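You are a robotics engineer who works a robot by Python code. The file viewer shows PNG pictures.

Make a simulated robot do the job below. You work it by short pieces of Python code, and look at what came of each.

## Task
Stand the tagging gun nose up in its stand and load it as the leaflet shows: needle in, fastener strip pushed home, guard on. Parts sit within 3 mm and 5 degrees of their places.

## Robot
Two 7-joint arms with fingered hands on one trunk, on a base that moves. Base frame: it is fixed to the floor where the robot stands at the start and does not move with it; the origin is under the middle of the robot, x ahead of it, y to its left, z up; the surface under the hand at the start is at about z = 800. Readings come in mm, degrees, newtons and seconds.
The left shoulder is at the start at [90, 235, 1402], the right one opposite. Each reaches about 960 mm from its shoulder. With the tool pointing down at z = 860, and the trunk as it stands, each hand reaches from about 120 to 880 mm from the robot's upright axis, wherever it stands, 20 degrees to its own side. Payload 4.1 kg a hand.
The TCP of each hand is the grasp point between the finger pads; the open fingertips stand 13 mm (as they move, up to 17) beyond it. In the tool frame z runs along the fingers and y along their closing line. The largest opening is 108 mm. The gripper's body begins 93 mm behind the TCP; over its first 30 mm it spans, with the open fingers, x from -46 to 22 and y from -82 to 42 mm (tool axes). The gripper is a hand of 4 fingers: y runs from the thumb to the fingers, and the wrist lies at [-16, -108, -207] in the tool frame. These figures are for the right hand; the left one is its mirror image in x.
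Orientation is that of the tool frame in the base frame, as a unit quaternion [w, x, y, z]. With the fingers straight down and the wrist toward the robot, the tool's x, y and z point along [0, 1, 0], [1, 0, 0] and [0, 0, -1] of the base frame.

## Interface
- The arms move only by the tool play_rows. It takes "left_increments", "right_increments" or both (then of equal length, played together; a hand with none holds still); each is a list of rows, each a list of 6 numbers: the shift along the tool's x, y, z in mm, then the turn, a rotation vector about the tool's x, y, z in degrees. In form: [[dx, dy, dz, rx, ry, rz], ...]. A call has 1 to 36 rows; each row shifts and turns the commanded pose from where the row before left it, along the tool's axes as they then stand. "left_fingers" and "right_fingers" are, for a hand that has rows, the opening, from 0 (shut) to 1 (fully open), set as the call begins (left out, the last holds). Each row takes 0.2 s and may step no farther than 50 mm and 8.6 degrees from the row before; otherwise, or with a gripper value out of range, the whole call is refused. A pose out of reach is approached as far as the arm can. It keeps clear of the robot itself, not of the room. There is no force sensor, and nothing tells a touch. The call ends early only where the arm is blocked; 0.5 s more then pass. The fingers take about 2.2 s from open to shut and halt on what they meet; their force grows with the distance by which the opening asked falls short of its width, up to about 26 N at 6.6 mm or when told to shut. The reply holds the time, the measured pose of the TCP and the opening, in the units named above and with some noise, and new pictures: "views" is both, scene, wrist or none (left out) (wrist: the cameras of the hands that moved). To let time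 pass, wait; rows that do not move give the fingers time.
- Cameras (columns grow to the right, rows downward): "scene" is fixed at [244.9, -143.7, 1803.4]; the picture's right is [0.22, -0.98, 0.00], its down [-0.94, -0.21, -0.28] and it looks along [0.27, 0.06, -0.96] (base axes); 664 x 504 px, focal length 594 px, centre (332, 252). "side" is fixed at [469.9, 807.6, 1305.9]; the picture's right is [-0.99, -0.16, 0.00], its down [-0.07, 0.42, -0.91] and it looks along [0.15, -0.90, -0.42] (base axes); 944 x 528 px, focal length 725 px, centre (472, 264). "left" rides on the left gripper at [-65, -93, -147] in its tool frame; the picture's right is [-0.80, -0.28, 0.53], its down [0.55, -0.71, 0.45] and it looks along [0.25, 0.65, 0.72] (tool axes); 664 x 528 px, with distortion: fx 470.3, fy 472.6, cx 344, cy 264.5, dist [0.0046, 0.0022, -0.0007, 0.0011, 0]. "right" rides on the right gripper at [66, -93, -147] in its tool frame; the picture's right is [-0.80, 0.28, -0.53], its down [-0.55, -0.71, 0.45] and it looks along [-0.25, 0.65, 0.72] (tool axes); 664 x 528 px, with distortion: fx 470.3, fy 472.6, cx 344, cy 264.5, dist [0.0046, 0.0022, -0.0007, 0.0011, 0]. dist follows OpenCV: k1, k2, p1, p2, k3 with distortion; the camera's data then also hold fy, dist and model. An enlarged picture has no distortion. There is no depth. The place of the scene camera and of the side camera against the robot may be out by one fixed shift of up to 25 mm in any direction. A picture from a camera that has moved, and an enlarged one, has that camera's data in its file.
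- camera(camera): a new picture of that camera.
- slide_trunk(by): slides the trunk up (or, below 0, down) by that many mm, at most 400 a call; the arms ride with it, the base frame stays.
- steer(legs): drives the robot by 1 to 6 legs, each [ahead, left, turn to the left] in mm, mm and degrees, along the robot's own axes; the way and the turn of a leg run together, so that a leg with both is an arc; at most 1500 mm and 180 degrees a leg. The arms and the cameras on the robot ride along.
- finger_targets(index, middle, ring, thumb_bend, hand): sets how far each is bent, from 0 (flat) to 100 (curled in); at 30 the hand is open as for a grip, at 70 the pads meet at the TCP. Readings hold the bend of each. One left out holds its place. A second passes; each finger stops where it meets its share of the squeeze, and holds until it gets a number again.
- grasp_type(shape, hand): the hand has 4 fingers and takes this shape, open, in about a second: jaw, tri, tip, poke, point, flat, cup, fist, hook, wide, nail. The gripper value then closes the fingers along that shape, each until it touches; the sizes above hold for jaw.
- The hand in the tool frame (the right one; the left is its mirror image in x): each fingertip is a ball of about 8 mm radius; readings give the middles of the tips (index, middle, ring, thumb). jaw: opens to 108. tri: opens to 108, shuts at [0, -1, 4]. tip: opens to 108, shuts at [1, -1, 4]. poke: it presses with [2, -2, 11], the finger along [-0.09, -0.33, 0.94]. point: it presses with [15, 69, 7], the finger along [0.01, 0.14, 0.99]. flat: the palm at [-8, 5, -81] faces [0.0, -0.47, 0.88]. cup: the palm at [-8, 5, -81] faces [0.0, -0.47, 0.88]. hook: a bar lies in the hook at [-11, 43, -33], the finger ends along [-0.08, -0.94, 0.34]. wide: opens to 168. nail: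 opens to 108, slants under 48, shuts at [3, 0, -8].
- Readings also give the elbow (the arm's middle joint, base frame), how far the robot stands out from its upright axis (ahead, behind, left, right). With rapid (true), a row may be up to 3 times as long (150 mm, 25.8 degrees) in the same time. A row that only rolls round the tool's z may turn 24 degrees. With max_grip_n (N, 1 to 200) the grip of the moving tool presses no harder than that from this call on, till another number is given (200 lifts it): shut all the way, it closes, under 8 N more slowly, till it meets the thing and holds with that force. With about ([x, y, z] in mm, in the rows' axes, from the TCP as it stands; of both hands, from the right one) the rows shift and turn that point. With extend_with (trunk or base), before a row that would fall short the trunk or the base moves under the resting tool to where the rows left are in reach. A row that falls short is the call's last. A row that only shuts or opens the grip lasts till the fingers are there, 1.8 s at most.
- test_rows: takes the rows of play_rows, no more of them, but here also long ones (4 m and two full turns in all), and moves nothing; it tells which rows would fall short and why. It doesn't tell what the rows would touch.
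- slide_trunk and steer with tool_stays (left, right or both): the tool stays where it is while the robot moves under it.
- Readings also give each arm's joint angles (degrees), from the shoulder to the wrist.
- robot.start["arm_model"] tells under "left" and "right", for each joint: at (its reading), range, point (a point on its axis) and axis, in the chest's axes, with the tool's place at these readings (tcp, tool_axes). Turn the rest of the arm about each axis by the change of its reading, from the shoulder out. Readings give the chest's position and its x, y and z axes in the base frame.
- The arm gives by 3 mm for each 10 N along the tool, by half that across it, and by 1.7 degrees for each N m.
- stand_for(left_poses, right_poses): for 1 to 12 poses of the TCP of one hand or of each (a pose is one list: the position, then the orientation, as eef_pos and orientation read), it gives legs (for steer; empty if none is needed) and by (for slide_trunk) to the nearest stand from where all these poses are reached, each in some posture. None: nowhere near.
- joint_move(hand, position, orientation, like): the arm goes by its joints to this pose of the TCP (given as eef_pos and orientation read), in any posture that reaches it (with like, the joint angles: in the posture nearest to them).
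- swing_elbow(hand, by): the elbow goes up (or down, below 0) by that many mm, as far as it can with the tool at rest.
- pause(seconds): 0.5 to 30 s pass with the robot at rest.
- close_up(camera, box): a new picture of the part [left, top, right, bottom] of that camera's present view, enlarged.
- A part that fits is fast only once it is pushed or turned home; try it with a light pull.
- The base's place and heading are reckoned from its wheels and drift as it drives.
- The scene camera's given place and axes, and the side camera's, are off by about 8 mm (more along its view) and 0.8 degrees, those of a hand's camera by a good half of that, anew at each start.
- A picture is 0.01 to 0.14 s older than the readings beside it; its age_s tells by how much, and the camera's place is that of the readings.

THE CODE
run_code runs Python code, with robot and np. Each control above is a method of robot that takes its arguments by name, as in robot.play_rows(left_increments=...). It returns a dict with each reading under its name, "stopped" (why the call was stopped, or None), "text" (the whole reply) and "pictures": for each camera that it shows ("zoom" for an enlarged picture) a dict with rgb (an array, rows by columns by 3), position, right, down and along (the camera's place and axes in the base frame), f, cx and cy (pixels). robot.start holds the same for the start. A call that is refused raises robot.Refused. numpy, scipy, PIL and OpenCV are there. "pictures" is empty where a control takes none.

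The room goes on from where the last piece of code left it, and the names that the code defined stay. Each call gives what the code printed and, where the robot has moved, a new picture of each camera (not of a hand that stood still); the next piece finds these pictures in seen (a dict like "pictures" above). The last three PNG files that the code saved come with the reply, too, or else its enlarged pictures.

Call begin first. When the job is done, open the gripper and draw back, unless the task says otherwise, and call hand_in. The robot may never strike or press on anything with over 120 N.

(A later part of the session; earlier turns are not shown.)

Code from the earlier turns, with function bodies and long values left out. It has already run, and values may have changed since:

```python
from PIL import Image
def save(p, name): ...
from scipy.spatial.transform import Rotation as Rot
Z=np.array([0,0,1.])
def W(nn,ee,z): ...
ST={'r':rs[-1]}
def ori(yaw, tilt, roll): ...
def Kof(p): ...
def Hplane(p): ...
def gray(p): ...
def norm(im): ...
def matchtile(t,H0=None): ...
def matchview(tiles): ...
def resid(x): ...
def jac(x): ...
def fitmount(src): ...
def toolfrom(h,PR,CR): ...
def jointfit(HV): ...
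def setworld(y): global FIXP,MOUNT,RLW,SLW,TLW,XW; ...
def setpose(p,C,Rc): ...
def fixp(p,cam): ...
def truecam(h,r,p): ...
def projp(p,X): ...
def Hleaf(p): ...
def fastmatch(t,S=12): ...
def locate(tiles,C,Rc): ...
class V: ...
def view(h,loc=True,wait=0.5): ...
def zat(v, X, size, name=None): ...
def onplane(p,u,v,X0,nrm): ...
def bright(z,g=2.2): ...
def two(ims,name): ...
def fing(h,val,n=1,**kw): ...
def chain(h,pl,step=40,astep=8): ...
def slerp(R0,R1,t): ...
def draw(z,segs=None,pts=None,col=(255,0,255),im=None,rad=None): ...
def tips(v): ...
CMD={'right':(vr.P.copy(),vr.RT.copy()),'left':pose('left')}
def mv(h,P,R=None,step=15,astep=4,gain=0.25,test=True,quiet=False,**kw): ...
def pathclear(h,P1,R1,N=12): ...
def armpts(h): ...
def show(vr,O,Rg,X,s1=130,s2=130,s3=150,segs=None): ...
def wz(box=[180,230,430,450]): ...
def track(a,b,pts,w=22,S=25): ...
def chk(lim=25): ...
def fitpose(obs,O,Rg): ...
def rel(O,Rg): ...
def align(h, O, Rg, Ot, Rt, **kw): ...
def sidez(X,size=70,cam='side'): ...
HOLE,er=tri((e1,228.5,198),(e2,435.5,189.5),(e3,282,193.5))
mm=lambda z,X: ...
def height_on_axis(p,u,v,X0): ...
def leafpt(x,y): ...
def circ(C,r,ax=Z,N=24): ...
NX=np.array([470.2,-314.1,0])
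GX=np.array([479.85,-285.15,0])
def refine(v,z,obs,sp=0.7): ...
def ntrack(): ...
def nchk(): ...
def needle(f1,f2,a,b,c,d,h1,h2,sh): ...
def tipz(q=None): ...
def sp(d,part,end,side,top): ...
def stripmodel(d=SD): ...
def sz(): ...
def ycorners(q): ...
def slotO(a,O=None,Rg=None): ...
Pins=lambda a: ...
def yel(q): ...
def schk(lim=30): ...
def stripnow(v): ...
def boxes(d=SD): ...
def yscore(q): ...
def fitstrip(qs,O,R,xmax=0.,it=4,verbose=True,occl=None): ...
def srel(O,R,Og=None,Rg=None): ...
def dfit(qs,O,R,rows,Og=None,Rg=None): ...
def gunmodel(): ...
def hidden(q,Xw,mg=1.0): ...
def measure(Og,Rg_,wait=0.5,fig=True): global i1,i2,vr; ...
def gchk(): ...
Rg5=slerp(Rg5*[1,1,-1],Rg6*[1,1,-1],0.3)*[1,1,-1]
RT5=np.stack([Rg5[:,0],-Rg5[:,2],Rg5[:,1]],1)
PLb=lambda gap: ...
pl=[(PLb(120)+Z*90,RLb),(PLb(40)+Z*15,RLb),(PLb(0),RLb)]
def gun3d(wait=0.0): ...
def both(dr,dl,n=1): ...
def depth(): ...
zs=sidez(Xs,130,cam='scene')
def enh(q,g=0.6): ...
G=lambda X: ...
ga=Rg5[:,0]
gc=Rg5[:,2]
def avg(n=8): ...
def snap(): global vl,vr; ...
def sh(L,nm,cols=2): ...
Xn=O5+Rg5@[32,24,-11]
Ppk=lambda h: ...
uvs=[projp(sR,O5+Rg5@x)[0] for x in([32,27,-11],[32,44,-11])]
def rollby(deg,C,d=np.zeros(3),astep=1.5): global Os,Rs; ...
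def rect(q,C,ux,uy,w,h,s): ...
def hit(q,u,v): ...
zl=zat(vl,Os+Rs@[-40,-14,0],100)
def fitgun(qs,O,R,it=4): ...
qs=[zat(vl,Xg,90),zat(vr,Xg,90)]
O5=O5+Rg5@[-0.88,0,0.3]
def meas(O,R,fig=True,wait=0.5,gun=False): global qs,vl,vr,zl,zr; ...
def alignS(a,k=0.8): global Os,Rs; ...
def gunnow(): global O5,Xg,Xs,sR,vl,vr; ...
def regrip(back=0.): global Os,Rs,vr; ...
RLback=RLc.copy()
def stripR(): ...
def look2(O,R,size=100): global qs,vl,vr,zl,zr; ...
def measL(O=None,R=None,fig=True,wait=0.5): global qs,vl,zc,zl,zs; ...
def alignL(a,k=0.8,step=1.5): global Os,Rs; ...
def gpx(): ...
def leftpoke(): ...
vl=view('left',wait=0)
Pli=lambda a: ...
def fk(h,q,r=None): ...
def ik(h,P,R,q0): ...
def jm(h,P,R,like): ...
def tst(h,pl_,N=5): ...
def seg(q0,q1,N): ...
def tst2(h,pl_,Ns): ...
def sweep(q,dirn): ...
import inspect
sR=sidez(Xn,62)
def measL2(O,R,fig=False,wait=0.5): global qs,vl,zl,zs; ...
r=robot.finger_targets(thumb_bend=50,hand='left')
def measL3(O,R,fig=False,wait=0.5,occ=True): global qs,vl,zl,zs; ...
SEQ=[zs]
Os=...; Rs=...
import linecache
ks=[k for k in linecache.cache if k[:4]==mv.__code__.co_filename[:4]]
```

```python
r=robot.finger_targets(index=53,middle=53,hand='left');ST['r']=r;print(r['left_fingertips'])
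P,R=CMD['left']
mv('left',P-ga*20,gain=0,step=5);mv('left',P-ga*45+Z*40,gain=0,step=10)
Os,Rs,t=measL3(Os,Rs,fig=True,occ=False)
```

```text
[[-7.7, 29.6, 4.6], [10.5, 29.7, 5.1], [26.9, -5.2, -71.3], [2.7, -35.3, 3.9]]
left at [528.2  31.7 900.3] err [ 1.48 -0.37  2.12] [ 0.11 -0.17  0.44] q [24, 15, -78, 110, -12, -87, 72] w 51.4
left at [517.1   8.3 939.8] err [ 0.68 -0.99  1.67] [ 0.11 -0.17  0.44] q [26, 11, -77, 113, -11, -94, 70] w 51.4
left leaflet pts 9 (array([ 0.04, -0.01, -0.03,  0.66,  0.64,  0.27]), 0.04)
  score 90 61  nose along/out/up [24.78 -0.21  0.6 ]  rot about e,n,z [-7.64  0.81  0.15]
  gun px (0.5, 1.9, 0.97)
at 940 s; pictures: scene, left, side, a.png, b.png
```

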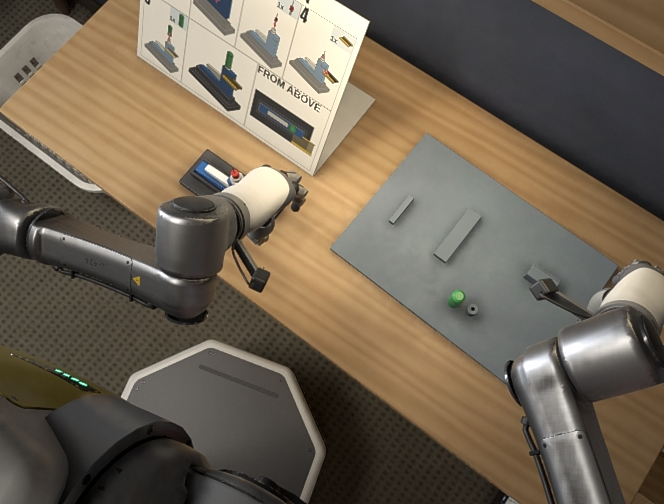

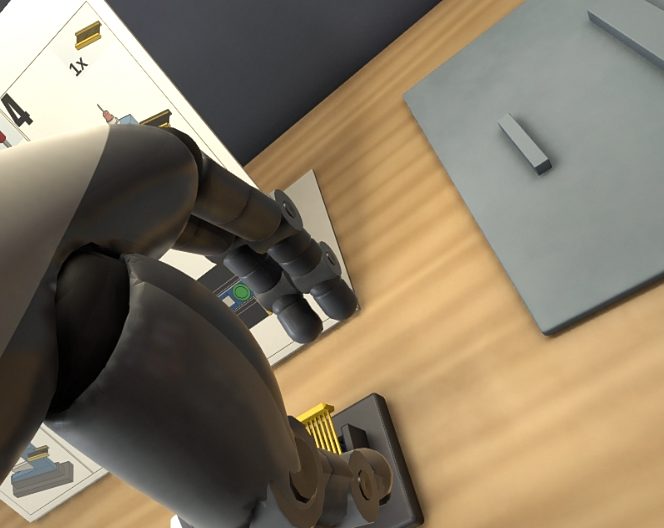

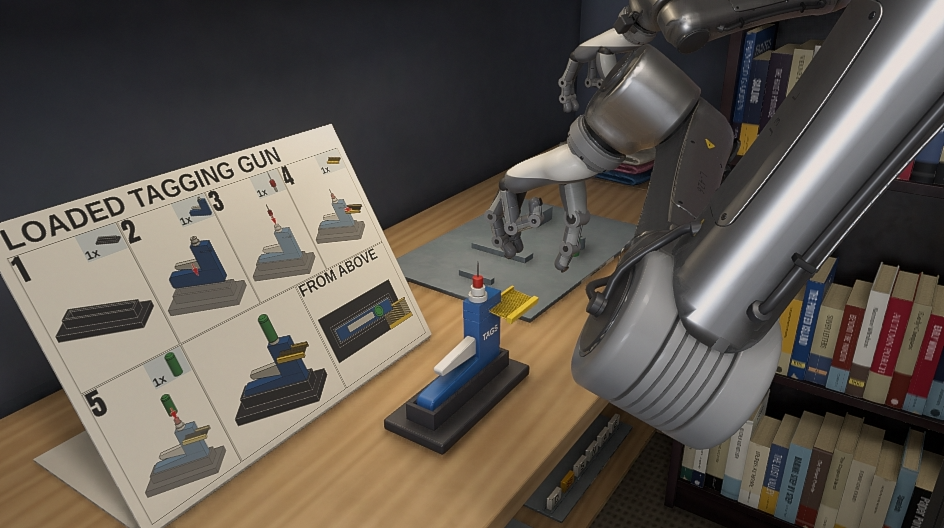

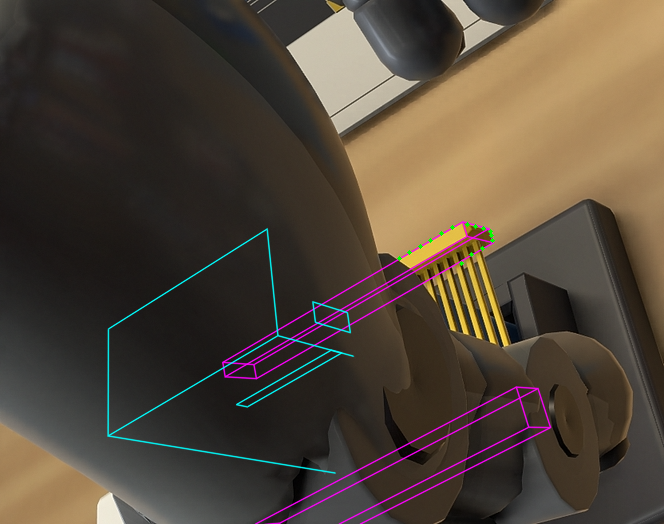

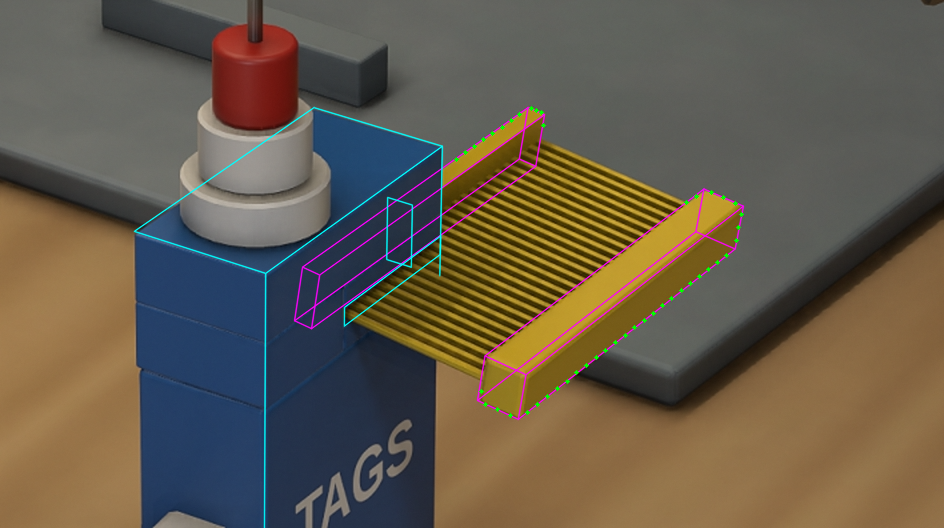

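```python
mv('left',P-ga*45+Z*135,gain=0)
print(pl,RLback,pathclear('left',pl[0][0]+Z*55,RLback))
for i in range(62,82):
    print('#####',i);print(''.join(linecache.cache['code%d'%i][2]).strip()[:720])
```

```text
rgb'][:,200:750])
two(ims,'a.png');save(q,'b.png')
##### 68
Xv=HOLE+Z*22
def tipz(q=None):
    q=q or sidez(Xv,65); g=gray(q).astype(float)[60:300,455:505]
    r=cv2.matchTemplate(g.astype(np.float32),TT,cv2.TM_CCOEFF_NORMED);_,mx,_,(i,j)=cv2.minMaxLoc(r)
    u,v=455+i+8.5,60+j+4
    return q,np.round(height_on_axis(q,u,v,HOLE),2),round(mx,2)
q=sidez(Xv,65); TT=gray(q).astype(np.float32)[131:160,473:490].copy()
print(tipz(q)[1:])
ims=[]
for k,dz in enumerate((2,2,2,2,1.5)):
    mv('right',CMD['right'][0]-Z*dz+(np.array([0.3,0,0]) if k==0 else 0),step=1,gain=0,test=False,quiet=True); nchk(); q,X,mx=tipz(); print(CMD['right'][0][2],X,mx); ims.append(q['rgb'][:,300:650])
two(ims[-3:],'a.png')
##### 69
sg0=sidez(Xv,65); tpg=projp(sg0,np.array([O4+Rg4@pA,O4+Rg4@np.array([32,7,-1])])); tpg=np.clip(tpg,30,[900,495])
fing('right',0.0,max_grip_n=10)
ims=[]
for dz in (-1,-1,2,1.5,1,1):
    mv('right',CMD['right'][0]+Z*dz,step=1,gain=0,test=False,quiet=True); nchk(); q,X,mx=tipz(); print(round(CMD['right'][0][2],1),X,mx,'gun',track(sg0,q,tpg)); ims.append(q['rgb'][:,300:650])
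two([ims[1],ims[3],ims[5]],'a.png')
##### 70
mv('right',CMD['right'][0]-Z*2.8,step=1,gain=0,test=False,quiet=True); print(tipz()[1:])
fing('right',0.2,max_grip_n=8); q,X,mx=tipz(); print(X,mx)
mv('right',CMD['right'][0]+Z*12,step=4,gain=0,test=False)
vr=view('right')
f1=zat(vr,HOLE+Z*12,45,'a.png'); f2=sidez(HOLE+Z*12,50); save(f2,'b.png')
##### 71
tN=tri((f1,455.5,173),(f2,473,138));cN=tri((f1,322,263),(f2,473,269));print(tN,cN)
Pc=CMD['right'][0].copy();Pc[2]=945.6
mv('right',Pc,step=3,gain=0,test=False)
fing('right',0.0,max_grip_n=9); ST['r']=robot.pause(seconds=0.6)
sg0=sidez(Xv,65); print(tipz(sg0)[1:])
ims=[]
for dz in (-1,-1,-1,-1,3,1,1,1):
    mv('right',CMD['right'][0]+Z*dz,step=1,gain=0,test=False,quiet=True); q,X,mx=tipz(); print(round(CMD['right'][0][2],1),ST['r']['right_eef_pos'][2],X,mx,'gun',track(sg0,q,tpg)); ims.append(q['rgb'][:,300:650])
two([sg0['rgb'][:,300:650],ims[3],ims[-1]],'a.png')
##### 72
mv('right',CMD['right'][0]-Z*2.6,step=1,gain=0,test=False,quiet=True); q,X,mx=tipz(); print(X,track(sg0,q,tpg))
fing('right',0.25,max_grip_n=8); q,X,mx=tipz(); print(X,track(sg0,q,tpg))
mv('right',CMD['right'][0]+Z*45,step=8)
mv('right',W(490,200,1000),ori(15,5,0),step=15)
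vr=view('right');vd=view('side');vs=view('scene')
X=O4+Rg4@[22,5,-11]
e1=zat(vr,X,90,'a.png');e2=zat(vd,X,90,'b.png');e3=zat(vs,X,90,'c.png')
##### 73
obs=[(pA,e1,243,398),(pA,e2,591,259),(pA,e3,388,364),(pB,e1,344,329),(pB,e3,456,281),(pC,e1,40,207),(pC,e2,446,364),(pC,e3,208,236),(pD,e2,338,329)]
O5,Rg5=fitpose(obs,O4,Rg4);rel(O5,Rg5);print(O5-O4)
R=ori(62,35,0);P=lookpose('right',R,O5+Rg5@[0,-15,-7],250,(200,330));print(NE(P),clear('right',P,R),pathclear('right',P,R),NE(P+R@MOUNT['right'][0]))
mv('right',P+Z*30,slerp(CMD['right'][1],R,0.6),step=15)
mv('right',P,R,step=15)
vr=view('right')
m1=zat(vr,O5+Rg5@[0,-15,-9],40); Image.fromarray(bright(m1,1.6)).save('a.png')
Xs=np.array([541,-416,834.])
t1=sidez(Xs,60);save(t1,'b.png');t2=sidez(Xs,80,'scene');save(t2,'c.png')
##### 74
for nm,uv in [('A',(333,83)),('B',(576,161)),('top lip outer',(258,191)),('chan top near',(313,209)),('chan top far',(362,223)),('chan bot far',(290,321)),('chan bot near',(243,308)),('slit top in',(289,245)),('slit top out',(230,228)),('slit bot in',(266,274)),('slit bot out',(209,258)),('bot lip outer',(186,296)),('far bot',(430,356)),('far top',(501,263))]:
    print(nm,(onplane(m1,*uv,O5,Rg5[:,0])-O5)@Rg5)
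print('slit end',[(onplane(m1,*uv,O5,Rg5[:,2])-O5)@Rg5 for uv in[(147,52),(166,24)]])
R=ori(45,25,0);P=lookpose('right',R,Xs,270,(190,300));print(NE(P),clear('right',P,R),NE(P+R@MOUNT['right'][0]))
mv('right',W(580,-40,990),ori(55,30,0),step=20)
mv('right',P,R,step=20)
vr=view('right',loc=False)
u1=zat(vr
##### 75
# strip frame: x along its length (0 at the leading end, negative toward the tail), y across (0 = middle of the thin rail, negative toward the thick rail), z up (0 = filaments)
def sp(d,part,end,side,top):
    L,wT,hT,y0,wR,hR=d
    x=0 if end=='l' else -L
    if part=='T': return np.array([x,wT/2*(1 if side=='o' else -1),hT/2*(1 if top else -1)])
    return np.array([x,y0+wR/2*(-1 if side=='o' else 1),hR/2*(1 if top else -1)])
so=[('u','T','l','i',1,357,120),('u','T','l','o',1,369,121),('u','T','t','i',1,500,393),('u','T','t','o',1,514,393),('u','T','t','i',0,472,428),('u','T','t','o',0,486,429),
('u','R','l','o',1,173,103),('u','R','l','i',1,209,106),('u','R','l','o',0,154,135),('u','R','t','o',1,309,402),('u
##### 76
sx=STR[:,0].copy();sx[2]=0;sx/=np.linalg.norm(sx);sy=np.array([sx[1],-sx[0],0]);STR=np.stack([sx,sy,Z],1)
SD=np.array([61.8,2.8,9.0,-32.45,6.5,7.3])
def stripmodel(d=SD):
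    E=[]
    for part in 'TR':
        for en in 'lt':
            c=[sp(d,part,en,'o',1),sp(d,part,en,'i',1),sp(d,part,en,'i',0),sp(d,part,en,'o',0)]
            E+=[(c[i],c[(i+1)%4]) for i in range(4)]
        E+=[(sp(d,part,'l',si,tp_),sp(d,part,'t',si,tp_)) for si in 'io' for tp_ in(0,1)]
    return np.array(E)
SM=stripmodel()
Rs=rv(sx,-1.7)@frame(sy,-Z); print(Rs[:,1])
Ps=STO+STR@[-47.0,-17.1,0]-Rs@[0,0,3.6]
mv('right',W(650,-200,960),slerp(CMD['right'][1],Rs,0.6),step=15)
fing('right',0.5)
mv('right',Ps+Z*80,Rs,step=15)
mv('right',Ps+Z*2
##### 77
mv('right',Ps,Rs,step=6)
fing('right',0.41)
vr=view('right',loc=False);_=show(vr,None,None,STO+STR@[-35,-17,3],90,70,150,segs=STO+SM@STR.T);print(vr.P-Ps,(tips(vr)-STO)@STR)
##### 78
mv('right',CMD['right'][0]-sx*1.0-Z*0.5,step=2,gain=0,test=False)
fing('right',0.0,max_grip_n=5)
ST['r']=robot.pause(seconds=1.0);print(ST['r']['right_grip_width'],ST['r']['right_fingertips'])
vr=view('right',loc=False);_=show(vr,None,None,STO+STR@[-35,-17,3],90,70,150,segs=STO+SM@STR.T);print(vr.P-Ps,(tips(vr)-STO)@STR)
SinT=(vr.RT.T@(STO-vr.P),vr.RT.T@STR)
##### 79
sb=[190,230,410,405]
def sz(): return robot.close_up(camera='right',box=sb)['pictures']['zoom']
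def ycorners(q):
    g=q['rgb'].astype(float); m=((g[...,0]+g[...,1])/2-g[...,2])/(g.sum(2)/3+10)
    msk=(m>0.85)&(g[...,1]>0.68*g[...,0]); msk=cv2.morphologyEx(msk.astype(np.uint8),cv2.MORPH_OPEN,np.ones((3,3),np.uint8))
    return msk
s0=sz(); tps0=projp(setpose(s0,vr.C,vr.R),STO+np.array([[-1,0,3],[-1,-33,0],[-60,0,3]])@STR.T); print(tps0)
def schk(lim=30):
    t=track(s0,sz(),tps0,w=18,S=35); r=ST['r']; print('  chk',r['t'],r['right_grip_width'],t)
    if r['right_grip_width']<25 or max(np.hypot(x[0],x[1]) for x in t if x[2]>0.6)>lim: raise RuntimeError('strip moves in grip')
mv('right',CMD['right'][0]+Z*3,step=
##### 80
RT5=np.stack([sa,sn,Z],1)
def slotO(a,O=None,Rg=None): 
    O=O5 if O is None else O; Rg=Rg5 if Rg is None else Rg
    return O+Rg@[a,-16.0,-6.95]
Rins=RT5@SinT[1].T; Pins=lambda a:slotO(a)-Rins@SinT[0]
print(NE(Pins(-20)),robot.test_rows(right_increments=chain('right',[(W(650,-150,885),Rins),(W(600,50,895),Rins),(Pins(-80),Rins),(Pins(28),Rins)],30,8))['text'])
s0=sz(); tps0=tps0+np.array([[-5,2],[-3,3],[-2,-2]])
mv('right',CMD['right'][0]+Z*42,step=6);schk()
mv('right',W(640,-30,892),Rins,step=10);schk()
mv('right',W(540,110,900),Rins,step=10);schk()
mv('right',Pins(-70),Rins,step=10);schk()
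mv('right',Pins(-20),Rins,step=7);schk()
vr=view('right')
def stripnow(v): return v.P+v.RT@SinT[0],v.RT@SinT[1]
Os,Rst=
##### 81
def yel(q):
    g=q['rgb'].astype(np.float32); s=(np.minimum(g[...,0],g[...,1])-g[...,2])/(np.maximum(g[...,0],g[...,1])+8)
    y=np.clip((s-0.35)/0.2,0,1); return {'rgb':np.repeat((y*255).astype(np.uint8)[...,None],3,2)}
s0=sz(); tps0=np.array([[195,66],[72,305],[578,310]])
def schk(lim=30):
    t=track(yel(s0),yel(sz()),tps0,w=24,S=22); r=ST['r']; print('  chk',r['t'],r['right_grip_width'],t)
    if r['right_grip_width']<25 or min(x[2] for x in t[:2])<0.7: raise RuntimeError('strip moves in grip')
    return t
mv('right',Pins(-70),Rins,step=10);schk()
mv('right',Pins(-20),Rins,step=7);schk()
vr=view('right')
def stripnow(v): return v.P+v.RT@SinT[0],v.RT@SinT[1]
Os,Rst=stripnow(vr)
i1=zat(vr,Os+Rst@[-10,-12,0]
at 942 s; pictures: scene, left, side
```

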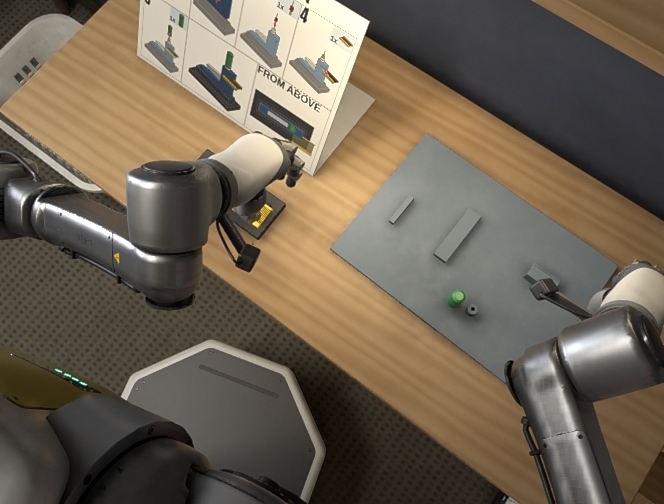

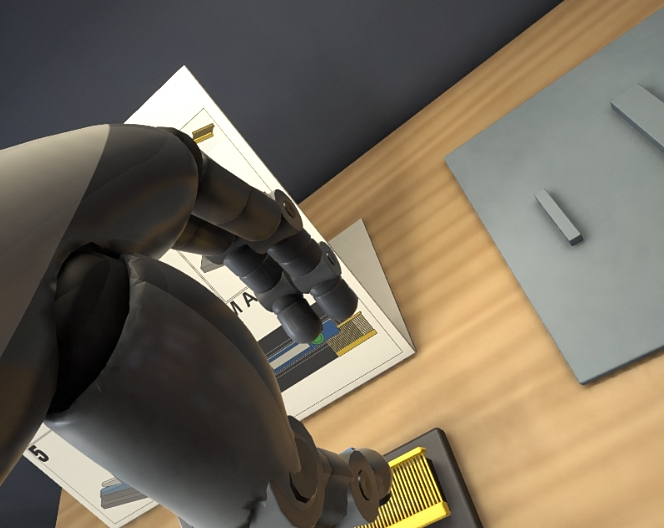

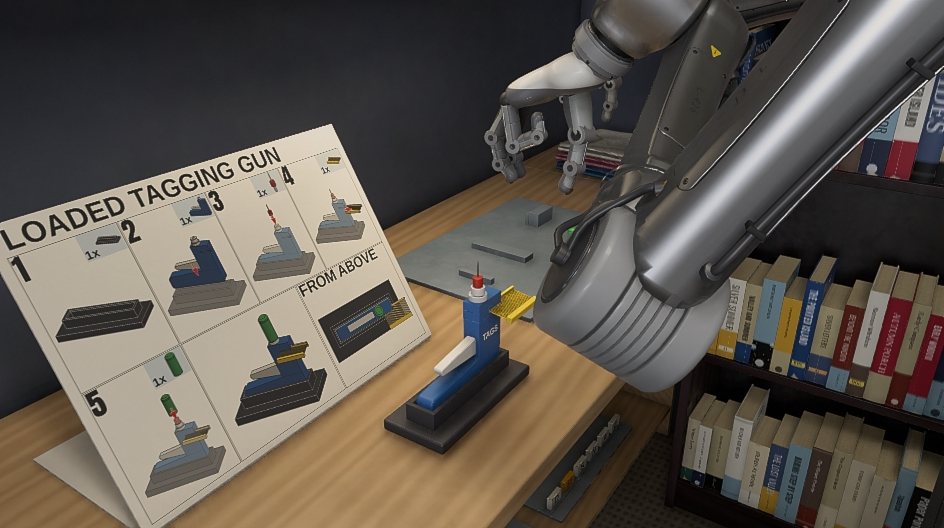

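```python
print([(G(p),np.round(Rg5.T@R,2).tolist()) for p,R in pl],pathclear('left',pl[0][0]+Z*55,RLback))
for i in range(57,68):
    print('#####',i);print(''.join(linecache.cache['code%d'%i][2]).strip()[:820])
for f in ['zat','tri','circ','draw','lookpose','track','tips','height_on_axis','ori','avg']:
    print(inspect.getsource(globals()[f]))
```

```text
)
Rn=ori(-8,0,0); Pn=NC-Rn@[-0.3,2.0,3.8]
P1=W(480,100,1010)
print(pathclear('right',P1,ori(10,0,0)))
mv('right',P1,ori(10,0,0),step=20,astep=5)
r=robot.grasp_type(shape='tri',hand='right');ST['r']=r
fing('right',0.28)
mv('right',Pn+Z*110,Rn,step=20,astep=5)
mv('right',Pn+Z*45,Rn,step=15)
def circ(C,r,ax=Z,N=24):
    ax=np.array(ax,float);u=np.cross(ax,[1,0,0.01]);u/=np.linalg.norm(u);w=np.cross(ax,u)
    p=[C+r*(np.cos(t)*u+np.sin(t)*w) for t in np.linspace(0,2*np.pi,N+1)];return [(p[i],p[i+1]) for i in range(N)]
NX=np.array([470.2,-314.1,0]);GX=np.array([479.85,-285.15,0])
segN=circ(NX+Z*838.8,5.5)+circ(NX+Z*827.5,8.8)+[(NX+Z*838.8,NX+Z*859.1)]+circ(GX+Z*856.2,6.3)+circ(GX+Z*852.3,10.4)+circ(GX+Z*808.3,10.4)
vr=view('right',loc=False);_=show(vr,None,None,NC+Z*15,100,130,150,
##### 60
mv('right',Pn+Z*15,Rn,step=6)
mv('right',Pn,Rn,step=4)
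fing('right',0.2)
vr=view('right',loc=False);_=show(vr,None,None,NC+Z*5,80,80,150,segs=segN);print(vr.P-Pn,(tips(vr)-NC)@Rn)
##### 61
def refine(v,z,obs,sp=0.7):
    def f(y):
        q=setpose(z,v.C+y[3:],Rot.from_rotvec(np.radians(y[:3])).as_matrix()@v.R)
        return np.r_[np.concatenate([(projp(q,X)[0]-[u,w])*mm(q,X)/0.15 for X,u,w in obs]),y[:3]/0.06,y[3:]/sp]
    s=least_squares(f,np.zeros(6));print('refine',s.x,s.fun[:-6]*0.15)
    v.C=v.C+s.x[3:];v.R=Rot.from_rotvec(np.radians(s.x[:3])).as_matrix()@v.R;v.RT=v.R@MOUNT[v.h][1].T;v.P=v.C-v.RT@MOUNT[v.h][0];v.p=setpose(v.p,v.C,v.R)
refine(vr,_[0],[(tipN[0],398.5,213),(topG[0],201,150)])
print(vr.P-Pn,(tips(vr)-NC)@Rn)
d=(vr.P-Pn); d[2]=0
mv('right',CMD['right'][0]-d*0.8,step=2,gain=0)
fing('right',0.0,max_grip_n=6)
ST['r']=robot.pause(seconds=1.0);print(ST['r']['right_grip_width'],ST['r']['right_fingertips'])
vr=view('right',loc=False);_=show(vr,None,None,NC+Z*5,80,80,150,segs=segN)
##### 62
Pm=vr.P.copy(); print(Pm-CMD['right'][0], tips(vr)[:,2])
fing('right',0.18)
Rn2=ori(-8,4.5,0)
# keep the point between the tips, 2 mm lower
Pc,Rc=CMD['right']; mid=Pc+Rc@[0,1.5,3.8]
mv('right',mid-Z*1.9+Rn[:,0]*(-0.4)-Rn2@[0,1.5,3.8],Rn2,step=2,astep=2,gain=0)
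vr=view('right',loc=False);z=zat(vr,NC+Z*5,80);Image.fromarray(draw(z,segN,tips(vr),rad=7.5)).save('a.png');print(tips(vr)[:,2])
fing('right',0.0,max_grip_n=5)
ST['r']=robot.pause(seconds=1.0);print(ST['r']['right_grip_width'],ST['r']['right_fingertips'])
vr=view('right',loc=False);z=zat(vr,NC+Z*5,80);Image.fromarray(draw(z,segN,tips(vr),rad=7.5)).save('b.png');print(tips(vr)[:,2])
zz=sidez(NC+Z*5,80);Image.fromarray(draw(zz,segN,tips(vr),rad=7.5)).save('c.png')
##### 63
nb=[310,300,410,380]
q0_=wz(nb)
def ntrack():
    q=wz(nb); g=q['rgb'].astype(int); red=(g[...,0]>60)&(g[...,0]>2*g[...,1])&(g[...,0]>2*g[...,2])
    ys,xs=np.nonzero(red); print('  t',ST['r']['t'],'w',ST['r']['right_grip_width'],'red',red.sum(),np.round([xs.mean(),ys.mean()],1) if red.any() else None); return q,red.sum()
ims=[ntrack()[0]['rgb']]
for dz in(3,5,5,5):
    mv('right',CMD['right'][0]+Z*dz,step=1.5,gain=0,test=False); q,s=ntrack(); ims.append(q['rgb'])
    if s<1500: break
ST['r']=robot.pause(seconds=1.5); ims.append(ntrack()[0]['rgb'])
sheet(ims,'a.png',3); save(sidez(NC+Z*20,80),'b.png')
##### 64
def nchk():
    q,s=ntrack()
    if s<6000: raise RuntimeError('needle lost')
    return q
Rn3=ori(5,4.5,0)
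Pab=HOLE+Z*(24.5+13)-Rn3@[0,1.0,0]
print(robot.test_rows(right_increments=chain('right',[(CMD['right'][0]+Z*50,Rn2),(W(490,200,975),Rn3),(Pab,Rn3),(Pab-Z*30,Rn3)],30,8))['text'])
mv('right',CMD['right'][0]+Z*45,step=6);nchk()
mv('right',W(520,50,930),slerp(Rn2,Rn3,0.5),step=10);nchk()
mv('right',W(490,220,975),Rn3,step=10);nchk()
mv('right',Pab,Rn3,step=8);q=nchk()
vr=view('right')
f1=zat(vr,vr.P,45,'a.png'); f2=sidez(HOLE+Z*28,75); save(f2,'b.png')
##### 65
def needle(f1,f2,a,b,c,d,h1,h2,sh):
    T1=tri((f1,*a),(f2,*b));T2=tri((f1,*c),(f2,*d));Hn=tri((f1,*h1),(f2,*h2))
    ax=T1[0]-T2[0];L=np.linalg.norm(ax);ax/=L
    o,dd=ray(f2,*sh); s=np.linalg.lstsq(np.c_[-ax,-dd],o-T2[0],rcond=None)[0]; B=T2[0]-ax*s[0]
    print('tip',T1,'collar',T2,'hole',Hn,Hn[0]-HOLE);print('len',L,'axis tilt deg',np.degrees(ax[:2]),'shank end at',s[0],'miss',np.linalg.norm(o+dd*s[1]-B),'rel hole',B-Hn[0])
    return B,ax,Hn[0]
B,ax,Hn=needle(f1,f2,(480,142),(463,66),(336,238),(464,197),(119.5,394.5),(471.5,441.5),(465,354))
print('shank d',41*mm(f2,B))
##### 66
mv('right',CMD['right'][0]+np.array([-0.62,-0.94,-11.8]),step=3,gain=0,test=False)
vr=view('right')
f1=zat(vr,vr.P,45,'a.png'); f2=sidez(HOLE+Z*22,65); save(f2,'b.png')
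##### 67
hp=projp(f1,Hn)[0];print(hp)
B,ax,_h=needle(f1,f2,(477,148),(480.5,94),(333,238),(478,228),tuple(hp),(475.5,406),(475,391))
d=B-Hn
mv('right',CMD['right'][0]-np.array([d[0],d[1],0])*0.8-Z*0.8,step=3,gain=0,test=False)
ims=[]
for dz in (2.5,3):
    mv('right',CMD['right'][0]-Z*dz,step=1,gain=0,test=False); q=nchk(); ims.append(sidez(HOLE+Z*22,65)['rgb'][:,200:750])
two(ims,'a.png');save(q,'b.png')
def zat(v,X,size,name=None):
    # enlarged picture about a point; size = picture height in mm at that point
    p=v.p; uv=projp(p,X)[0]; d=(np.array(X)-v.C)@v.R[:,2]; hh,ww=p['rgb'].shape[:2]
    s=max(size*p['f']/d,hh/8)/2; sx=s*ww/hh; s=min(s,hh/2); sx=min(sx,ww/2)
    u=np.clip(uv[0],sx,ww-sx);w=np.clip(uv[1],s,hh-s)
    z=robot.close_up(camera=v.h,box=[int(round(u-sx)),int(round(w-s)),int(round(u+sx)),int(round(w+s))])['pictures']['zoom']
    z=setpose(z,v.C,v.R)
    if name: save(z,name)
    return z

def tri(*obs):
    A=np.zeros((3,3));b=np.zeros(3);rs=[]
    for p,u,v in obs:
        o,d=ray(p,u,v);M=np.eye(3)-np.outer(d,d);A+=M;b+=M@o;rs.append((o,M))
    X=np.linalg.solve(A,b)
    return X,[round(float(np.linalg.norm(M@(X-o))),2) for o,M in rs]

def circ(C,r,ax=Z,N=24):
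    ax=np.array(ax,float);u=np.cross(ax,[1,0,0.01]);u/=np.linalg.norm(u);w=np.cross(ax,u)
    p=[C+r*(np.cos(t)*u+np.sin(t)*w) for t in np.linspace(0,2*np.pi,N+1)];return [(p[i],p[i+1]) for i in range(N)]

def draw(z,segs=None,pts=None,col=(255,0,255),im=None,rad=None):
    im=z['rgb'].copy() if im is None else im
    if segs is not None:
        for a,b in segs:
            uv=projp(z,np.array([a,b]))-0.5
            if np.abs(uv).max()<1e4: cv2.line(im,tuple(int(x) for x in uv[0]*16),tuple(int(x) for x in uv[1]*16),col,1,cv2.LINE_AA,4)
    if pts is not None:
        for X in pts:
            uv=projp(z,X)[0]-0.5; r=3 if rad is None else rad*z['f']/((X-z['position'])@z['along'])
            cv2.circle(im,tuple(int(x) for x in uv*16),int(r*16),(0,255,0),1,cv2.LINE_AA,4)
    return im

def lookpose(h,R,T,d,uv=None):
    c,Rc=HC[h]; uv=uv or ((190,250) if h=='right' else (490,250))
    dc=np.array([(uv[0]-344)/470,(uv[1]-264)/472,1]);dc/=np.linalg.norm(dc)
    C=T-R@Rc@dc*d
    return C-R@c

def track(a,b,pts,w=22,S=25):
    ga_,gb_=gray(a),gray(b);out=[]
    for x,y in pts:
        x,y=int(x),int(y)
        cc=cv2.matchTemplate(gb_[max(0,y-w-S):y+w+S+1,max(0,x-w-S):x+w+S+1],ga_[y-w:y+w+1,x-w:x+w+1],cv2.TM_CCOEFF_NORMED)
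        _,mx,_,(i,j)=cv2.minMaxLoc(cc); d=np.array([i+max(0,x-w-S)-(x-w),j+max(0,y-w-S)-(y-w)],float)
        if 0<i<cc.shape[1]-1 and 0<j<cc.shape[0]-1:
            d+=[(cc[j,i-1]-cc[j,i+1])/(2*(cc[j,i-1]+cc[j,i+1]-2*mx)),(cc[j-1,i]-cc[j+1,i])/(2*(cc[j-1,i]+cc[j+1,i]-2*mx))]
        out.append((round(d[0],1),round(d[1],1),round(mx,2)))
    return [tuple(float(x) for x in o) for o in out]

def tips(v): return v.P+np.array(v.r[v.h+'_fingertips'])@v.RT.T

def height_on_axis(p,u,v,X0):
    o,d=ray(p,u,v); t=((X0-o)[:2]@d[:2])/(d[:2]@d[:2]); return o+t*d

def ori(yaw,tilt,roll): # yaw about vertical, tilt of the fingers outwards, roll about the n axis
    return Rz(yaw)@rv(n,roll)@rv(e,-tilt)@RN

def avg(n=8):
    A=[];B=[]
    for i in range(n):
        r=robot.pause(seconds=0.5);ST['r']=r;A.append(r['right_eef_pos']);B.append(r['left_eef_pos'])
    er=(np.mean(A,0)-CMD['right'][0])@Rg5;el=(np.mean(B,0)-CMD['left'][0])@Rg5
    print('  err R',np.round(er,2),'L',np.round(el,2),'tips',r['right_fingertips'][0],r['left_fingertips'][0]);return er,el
at 942 s; pictures: none, as the robot has not moved
```

```python
Pp=W(520,730,1130);Rp=ori(-45,10,0)
print(G(pl[0][0]),pathclear('left',pl[0][0]+Z*55,RLback))
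tst('left',[(pl[0][0]+Z*55,RLback),(Pp,Rp)],8)
mv('left',pl[0][0]+Z*55,RLback,gain=0)
print(pathclear('left',Pp,Rp),ST['r']['left_elbow'])
```

```text
[177.8  75.6  -2.1] [139.46 191.51]
left every row is in reach
left fingertips at the last pose, as now bent (base frame): [[782.0, 415.0, 1129.0], [798.0, 421.0, 1129.0], [798.0, 473.0, 1196.0], [769.0, 480.0, 1118.0]]
left at [ 627.3  229.7 1047.7] err [1.17 0.59 0.7 ] [0.12 0.07 0.03] q [4, 51, -29, 127, 60, -31, 55] w 51.3
[137.81 191.82] [301.4, 661.6, 1139.5]
at 946 s; pictures: scene, left, side
```

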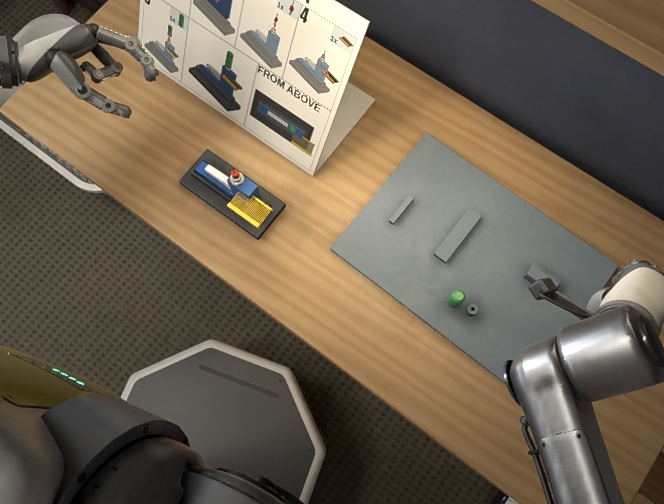

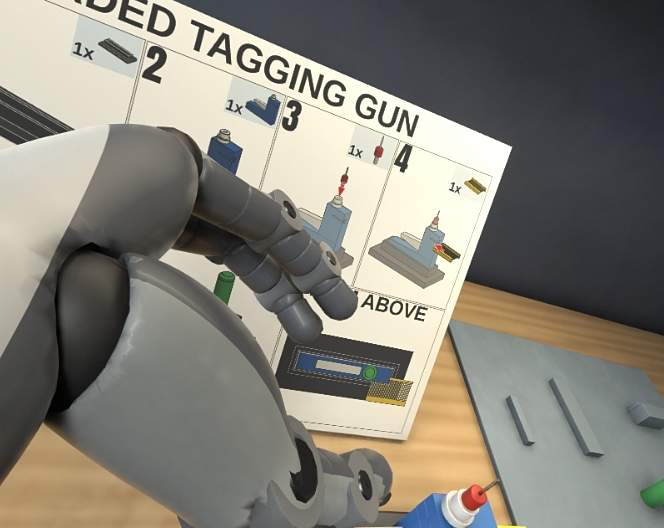

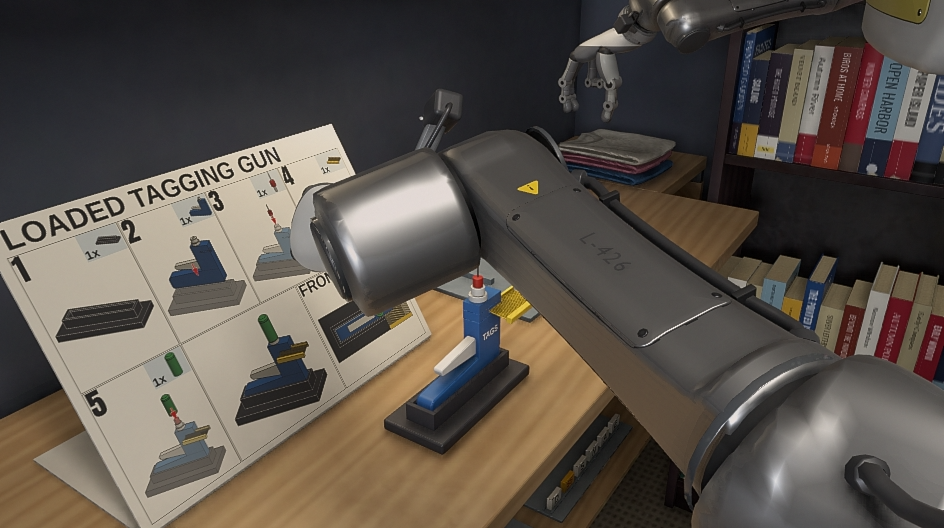

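```python
vl=view('left');save(robot.close_up(camera='left',box=[270,310,420,430])['pictures']['zoom'],'a.png')
save(sidez(O5+Rg5@[50,-50,-5],200,'scene'),'b.png')
mv('left',Pp,Rp,gain=0);print(ST['r']['left_elbow'])
```

```text
left leaflet pts 107 (array([-0.05, -0.02,  0.01,  1.35, -0.45,  0.11]), 0.05)
left at [ 777.5  451.8 1130.4] err [1.59 3.17 0.4 ] [-0.38 -0.01 -0.03] q [30, 71, -22, 100, 106, -62, -41] w 51.3
[418.0, 702.9, 1297.7]
at 951 s; pictures: scene, left, side, a.png, b.png
```

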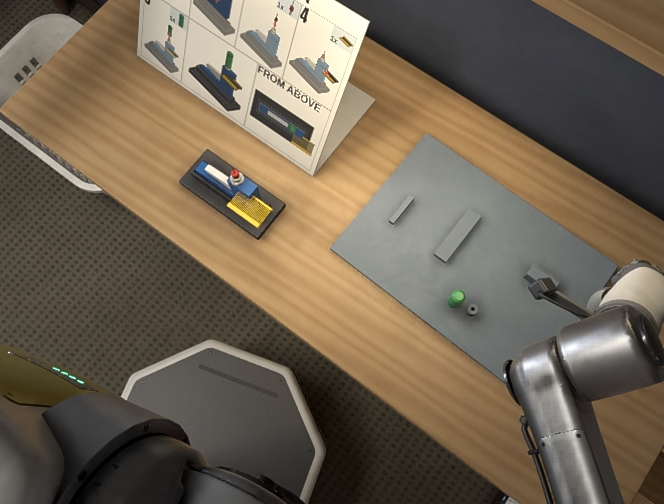

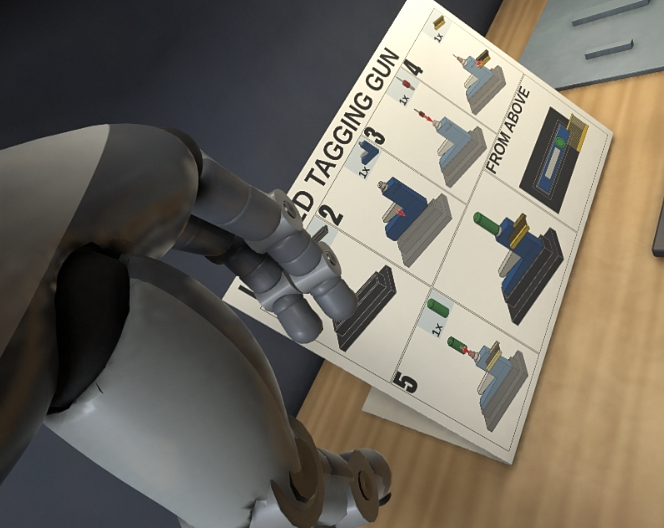

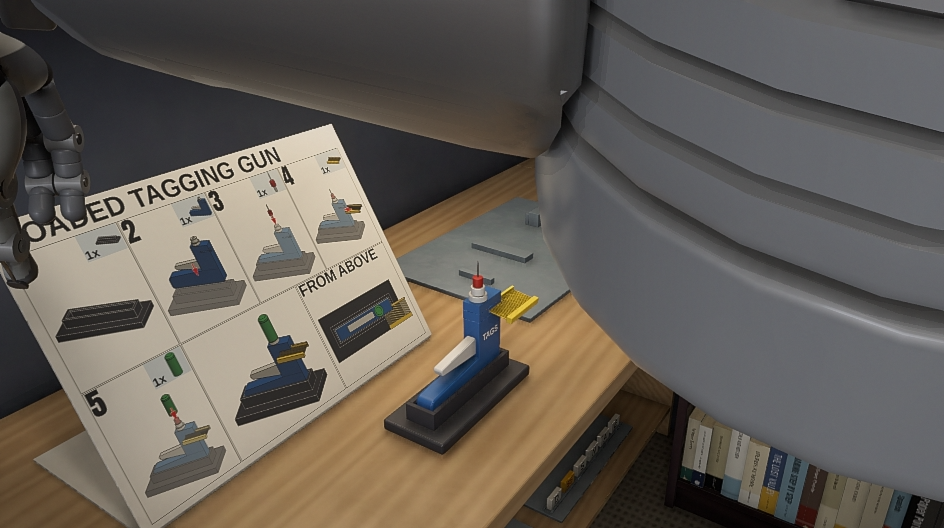

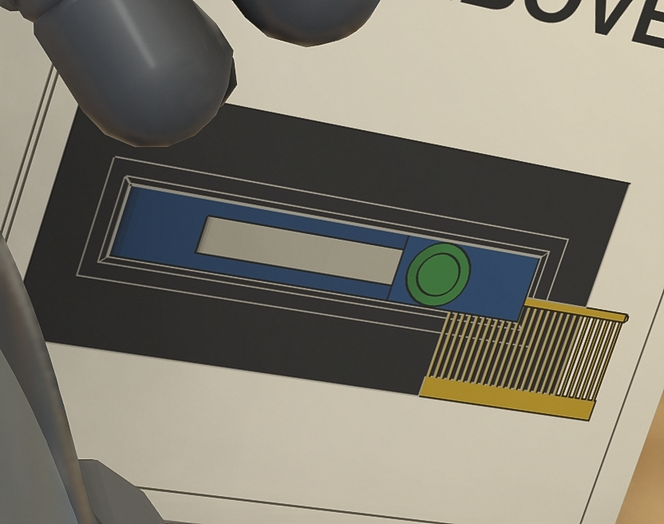

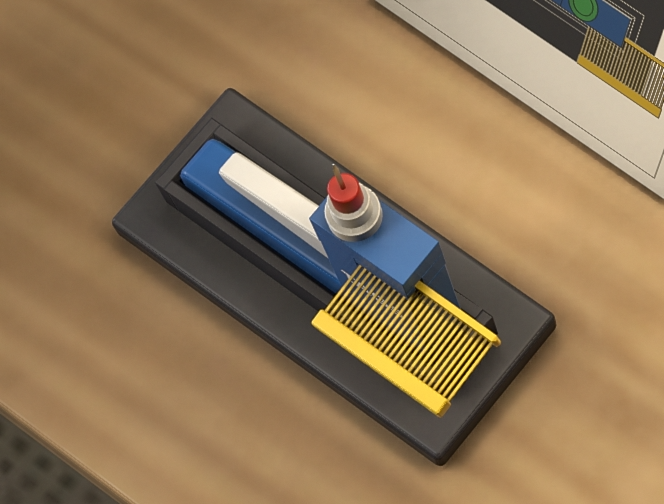

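```python
NOSE=O5+Rg5@[32,16,-11];print('nose top',NOSE,'HOLE',HOLE)
GC=GX+Z*842.5
Rgp=ori(-8,3,0);Rgs=ori(8,3,0)
Pgp=GC-Rgp@[0,1.0,3.8]
Pgs=lambda zb:np.array([NOSE[0],NOSE[1],zb+34.2])-Rgs@[0,1.0,3.8]
tst('right',[(Pgp+Z*90,Rgp),(Pgp,Rgp),(Pgp+Z*100,Rgp),(W(500,200,1010),Rgs),(Pgs(978),Rgs),(Pgs(915),Rgs)],5)
print(robot.start['arm_model']['right']['range'])
fing('right',0.42)
mv('right',Pgp+Z*110,Rgp,gain=0)
mv('right',Pgp+Z*50,Rgp,gain=0)
segG=circ(GX+Z*856.2,6.3)+circ(GX+Z*852.3,10.4)+circ(GX+Z*808.3,10.4)+circ(NX+Z*827.0,8.8)
vr=view('right',loc=False);z1=zat(vr,GX+Z*845,110);Image.fromarray(draw(z1,segG,tips(vr)[[0,1,3]],rad=7.5)).save('a.png')
z2=sidez(GX+Z*835,100,'scene');Image.fromarray(draw(z2,segG)).save('b.png')
```

```text
nose top [574.55  92.58 932.17] HOLE [574.01  91.91 932.11]
right every row is in reach
right fingertips at the last pose, as now bent (base frame): [[611.0, 91.0, 952.0], [606.0, 73.0, 952.0], [554.0, 69.0, 1013.0], [535.0, 99.0, 949.0]]
[[-66.0, 170.0], [-23.0, 147.0], [-147.0, 147.0], [2.0, 144.0], [-164.0, 164.0], [-115.0, 115.0], [-172.0, 172.0]]
open 0.42 45.3 [53.0, 53.0, 95.0, 53.0] [[11.3, 30.0, 3.4], [-9.5, 29.9, 3.8], [-26.8, -8.2, -58.9], [-3.4, -31.4, 3.0]]
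right at [ 481.1 -284.   952.3] err [ 2.26  0.51 -3.94] [ 0.14 -0.25 -0.36] q [-12, 53, -29, 132, -2, -76, 76] w 45.3
right at [ 480.6 -282.1  893.8] err [ 1.76  2.41 -2.44] [ 0.14 -0.25 -0.36] q [-13, 49, -32, 123, -8, -68, 77] w 45.3
at 957 s; pictures: scene, right, side, a.png, b.png
```

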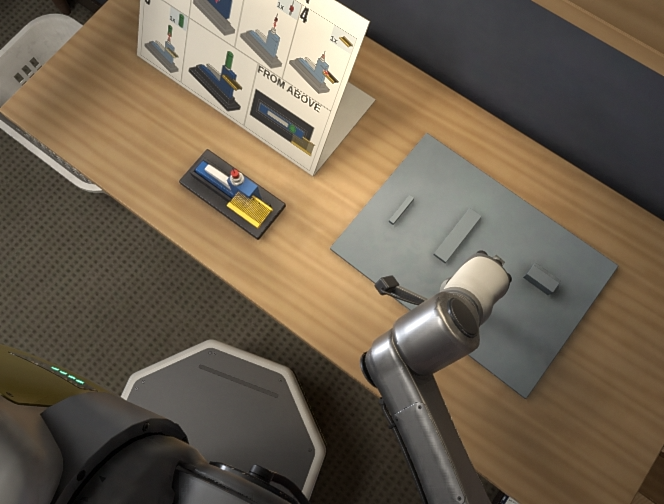

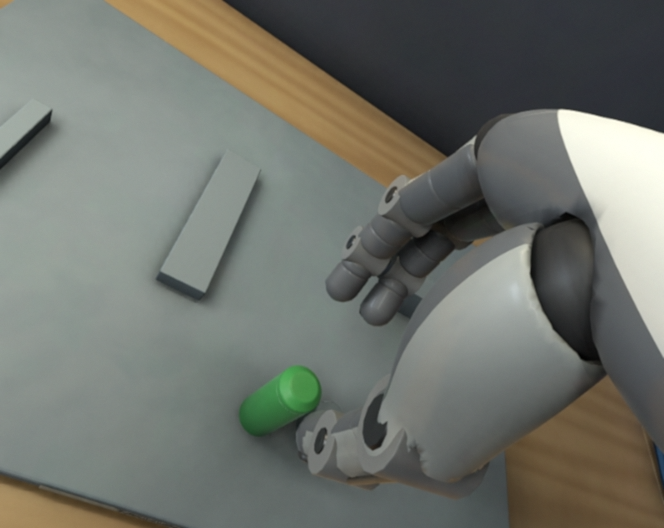

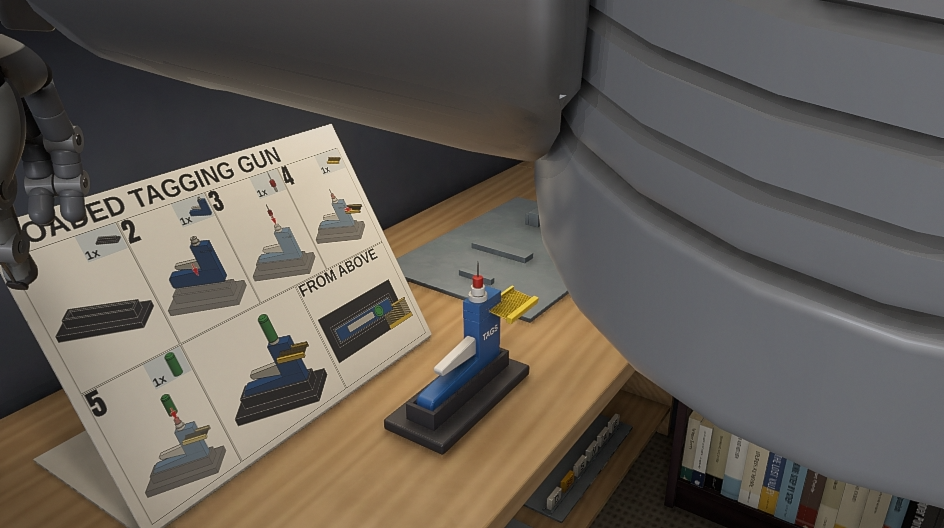

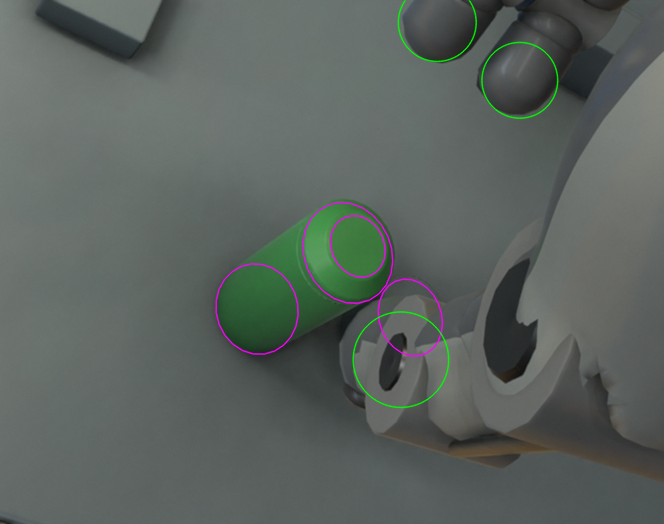

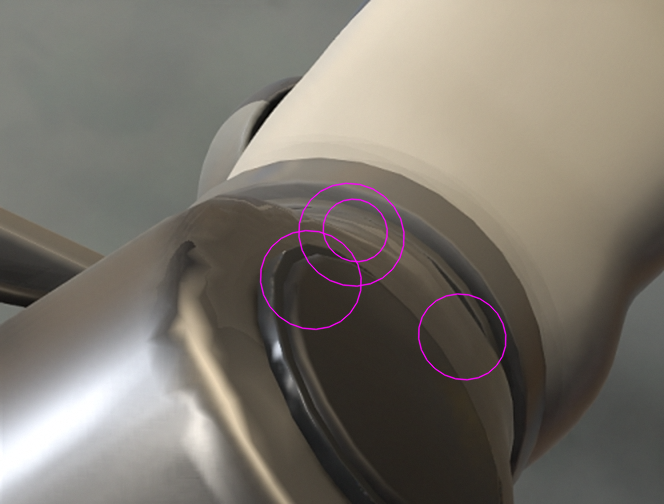

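```python
off=vr.P-CMD['right'][0];print('off',off)
mv('right',Pgp-off+Z*15,Rgp,gain=0,step=7)
vr=view('right',loc=False);off=vr.P-CMD['right'][0];print('off',off)
mv('right',Pgp-off,Rgp,gain=0,step=4)
fing('right',0.32)
vr=view('right',loc=False);z1=zat(vr,GX+Z*840,90);Image.fromarray(draw(z1,segG,tips(vr)[[0,1,3]],rad=7.5)).save('a.png')
print(vr.P-Pgp,(tips(vr)-GC)@Rgp,tips(vr)[:,2])
```

```text
off [ 1.64  2.64 -1.49]
right at [ 480.3 -285.4  859.1] err [ 3.1   1.74 -3.63] [ 0.14 -0.25 -0.36] q [-13, 47, -33, 117, -11, -64, 78] w 45.3
off [ 2.79  1.89 -3.53]
right at [ 476.6 -284.4  846.8] err [ 0.55  2.   -2.97] [ 0.14 -0.25 -0.36] q [-13, 46, -33, 115, -12, -62, 78] w 45.3
open 0.32 34.5 [58.0, 57.0, 95.0, 57.0] [[10.3, 24.6, 3.8], [-9.0, 24.6, 4.2], [-27.1, -7.8, -60.5], [-2.0, -25.3, 2.9]]
[-1.27  0.38  0.81] [[  9.51  22.84  -0.65]
 [ -9.49  22.33  -0.49]
 [-27.61 -10.3  -65.07]
 [ -2.5  -28.23  -1.61]] [844.35 844.16 906.94 842.63]
at 962 s; pictures: scene, right, side, a.png
```

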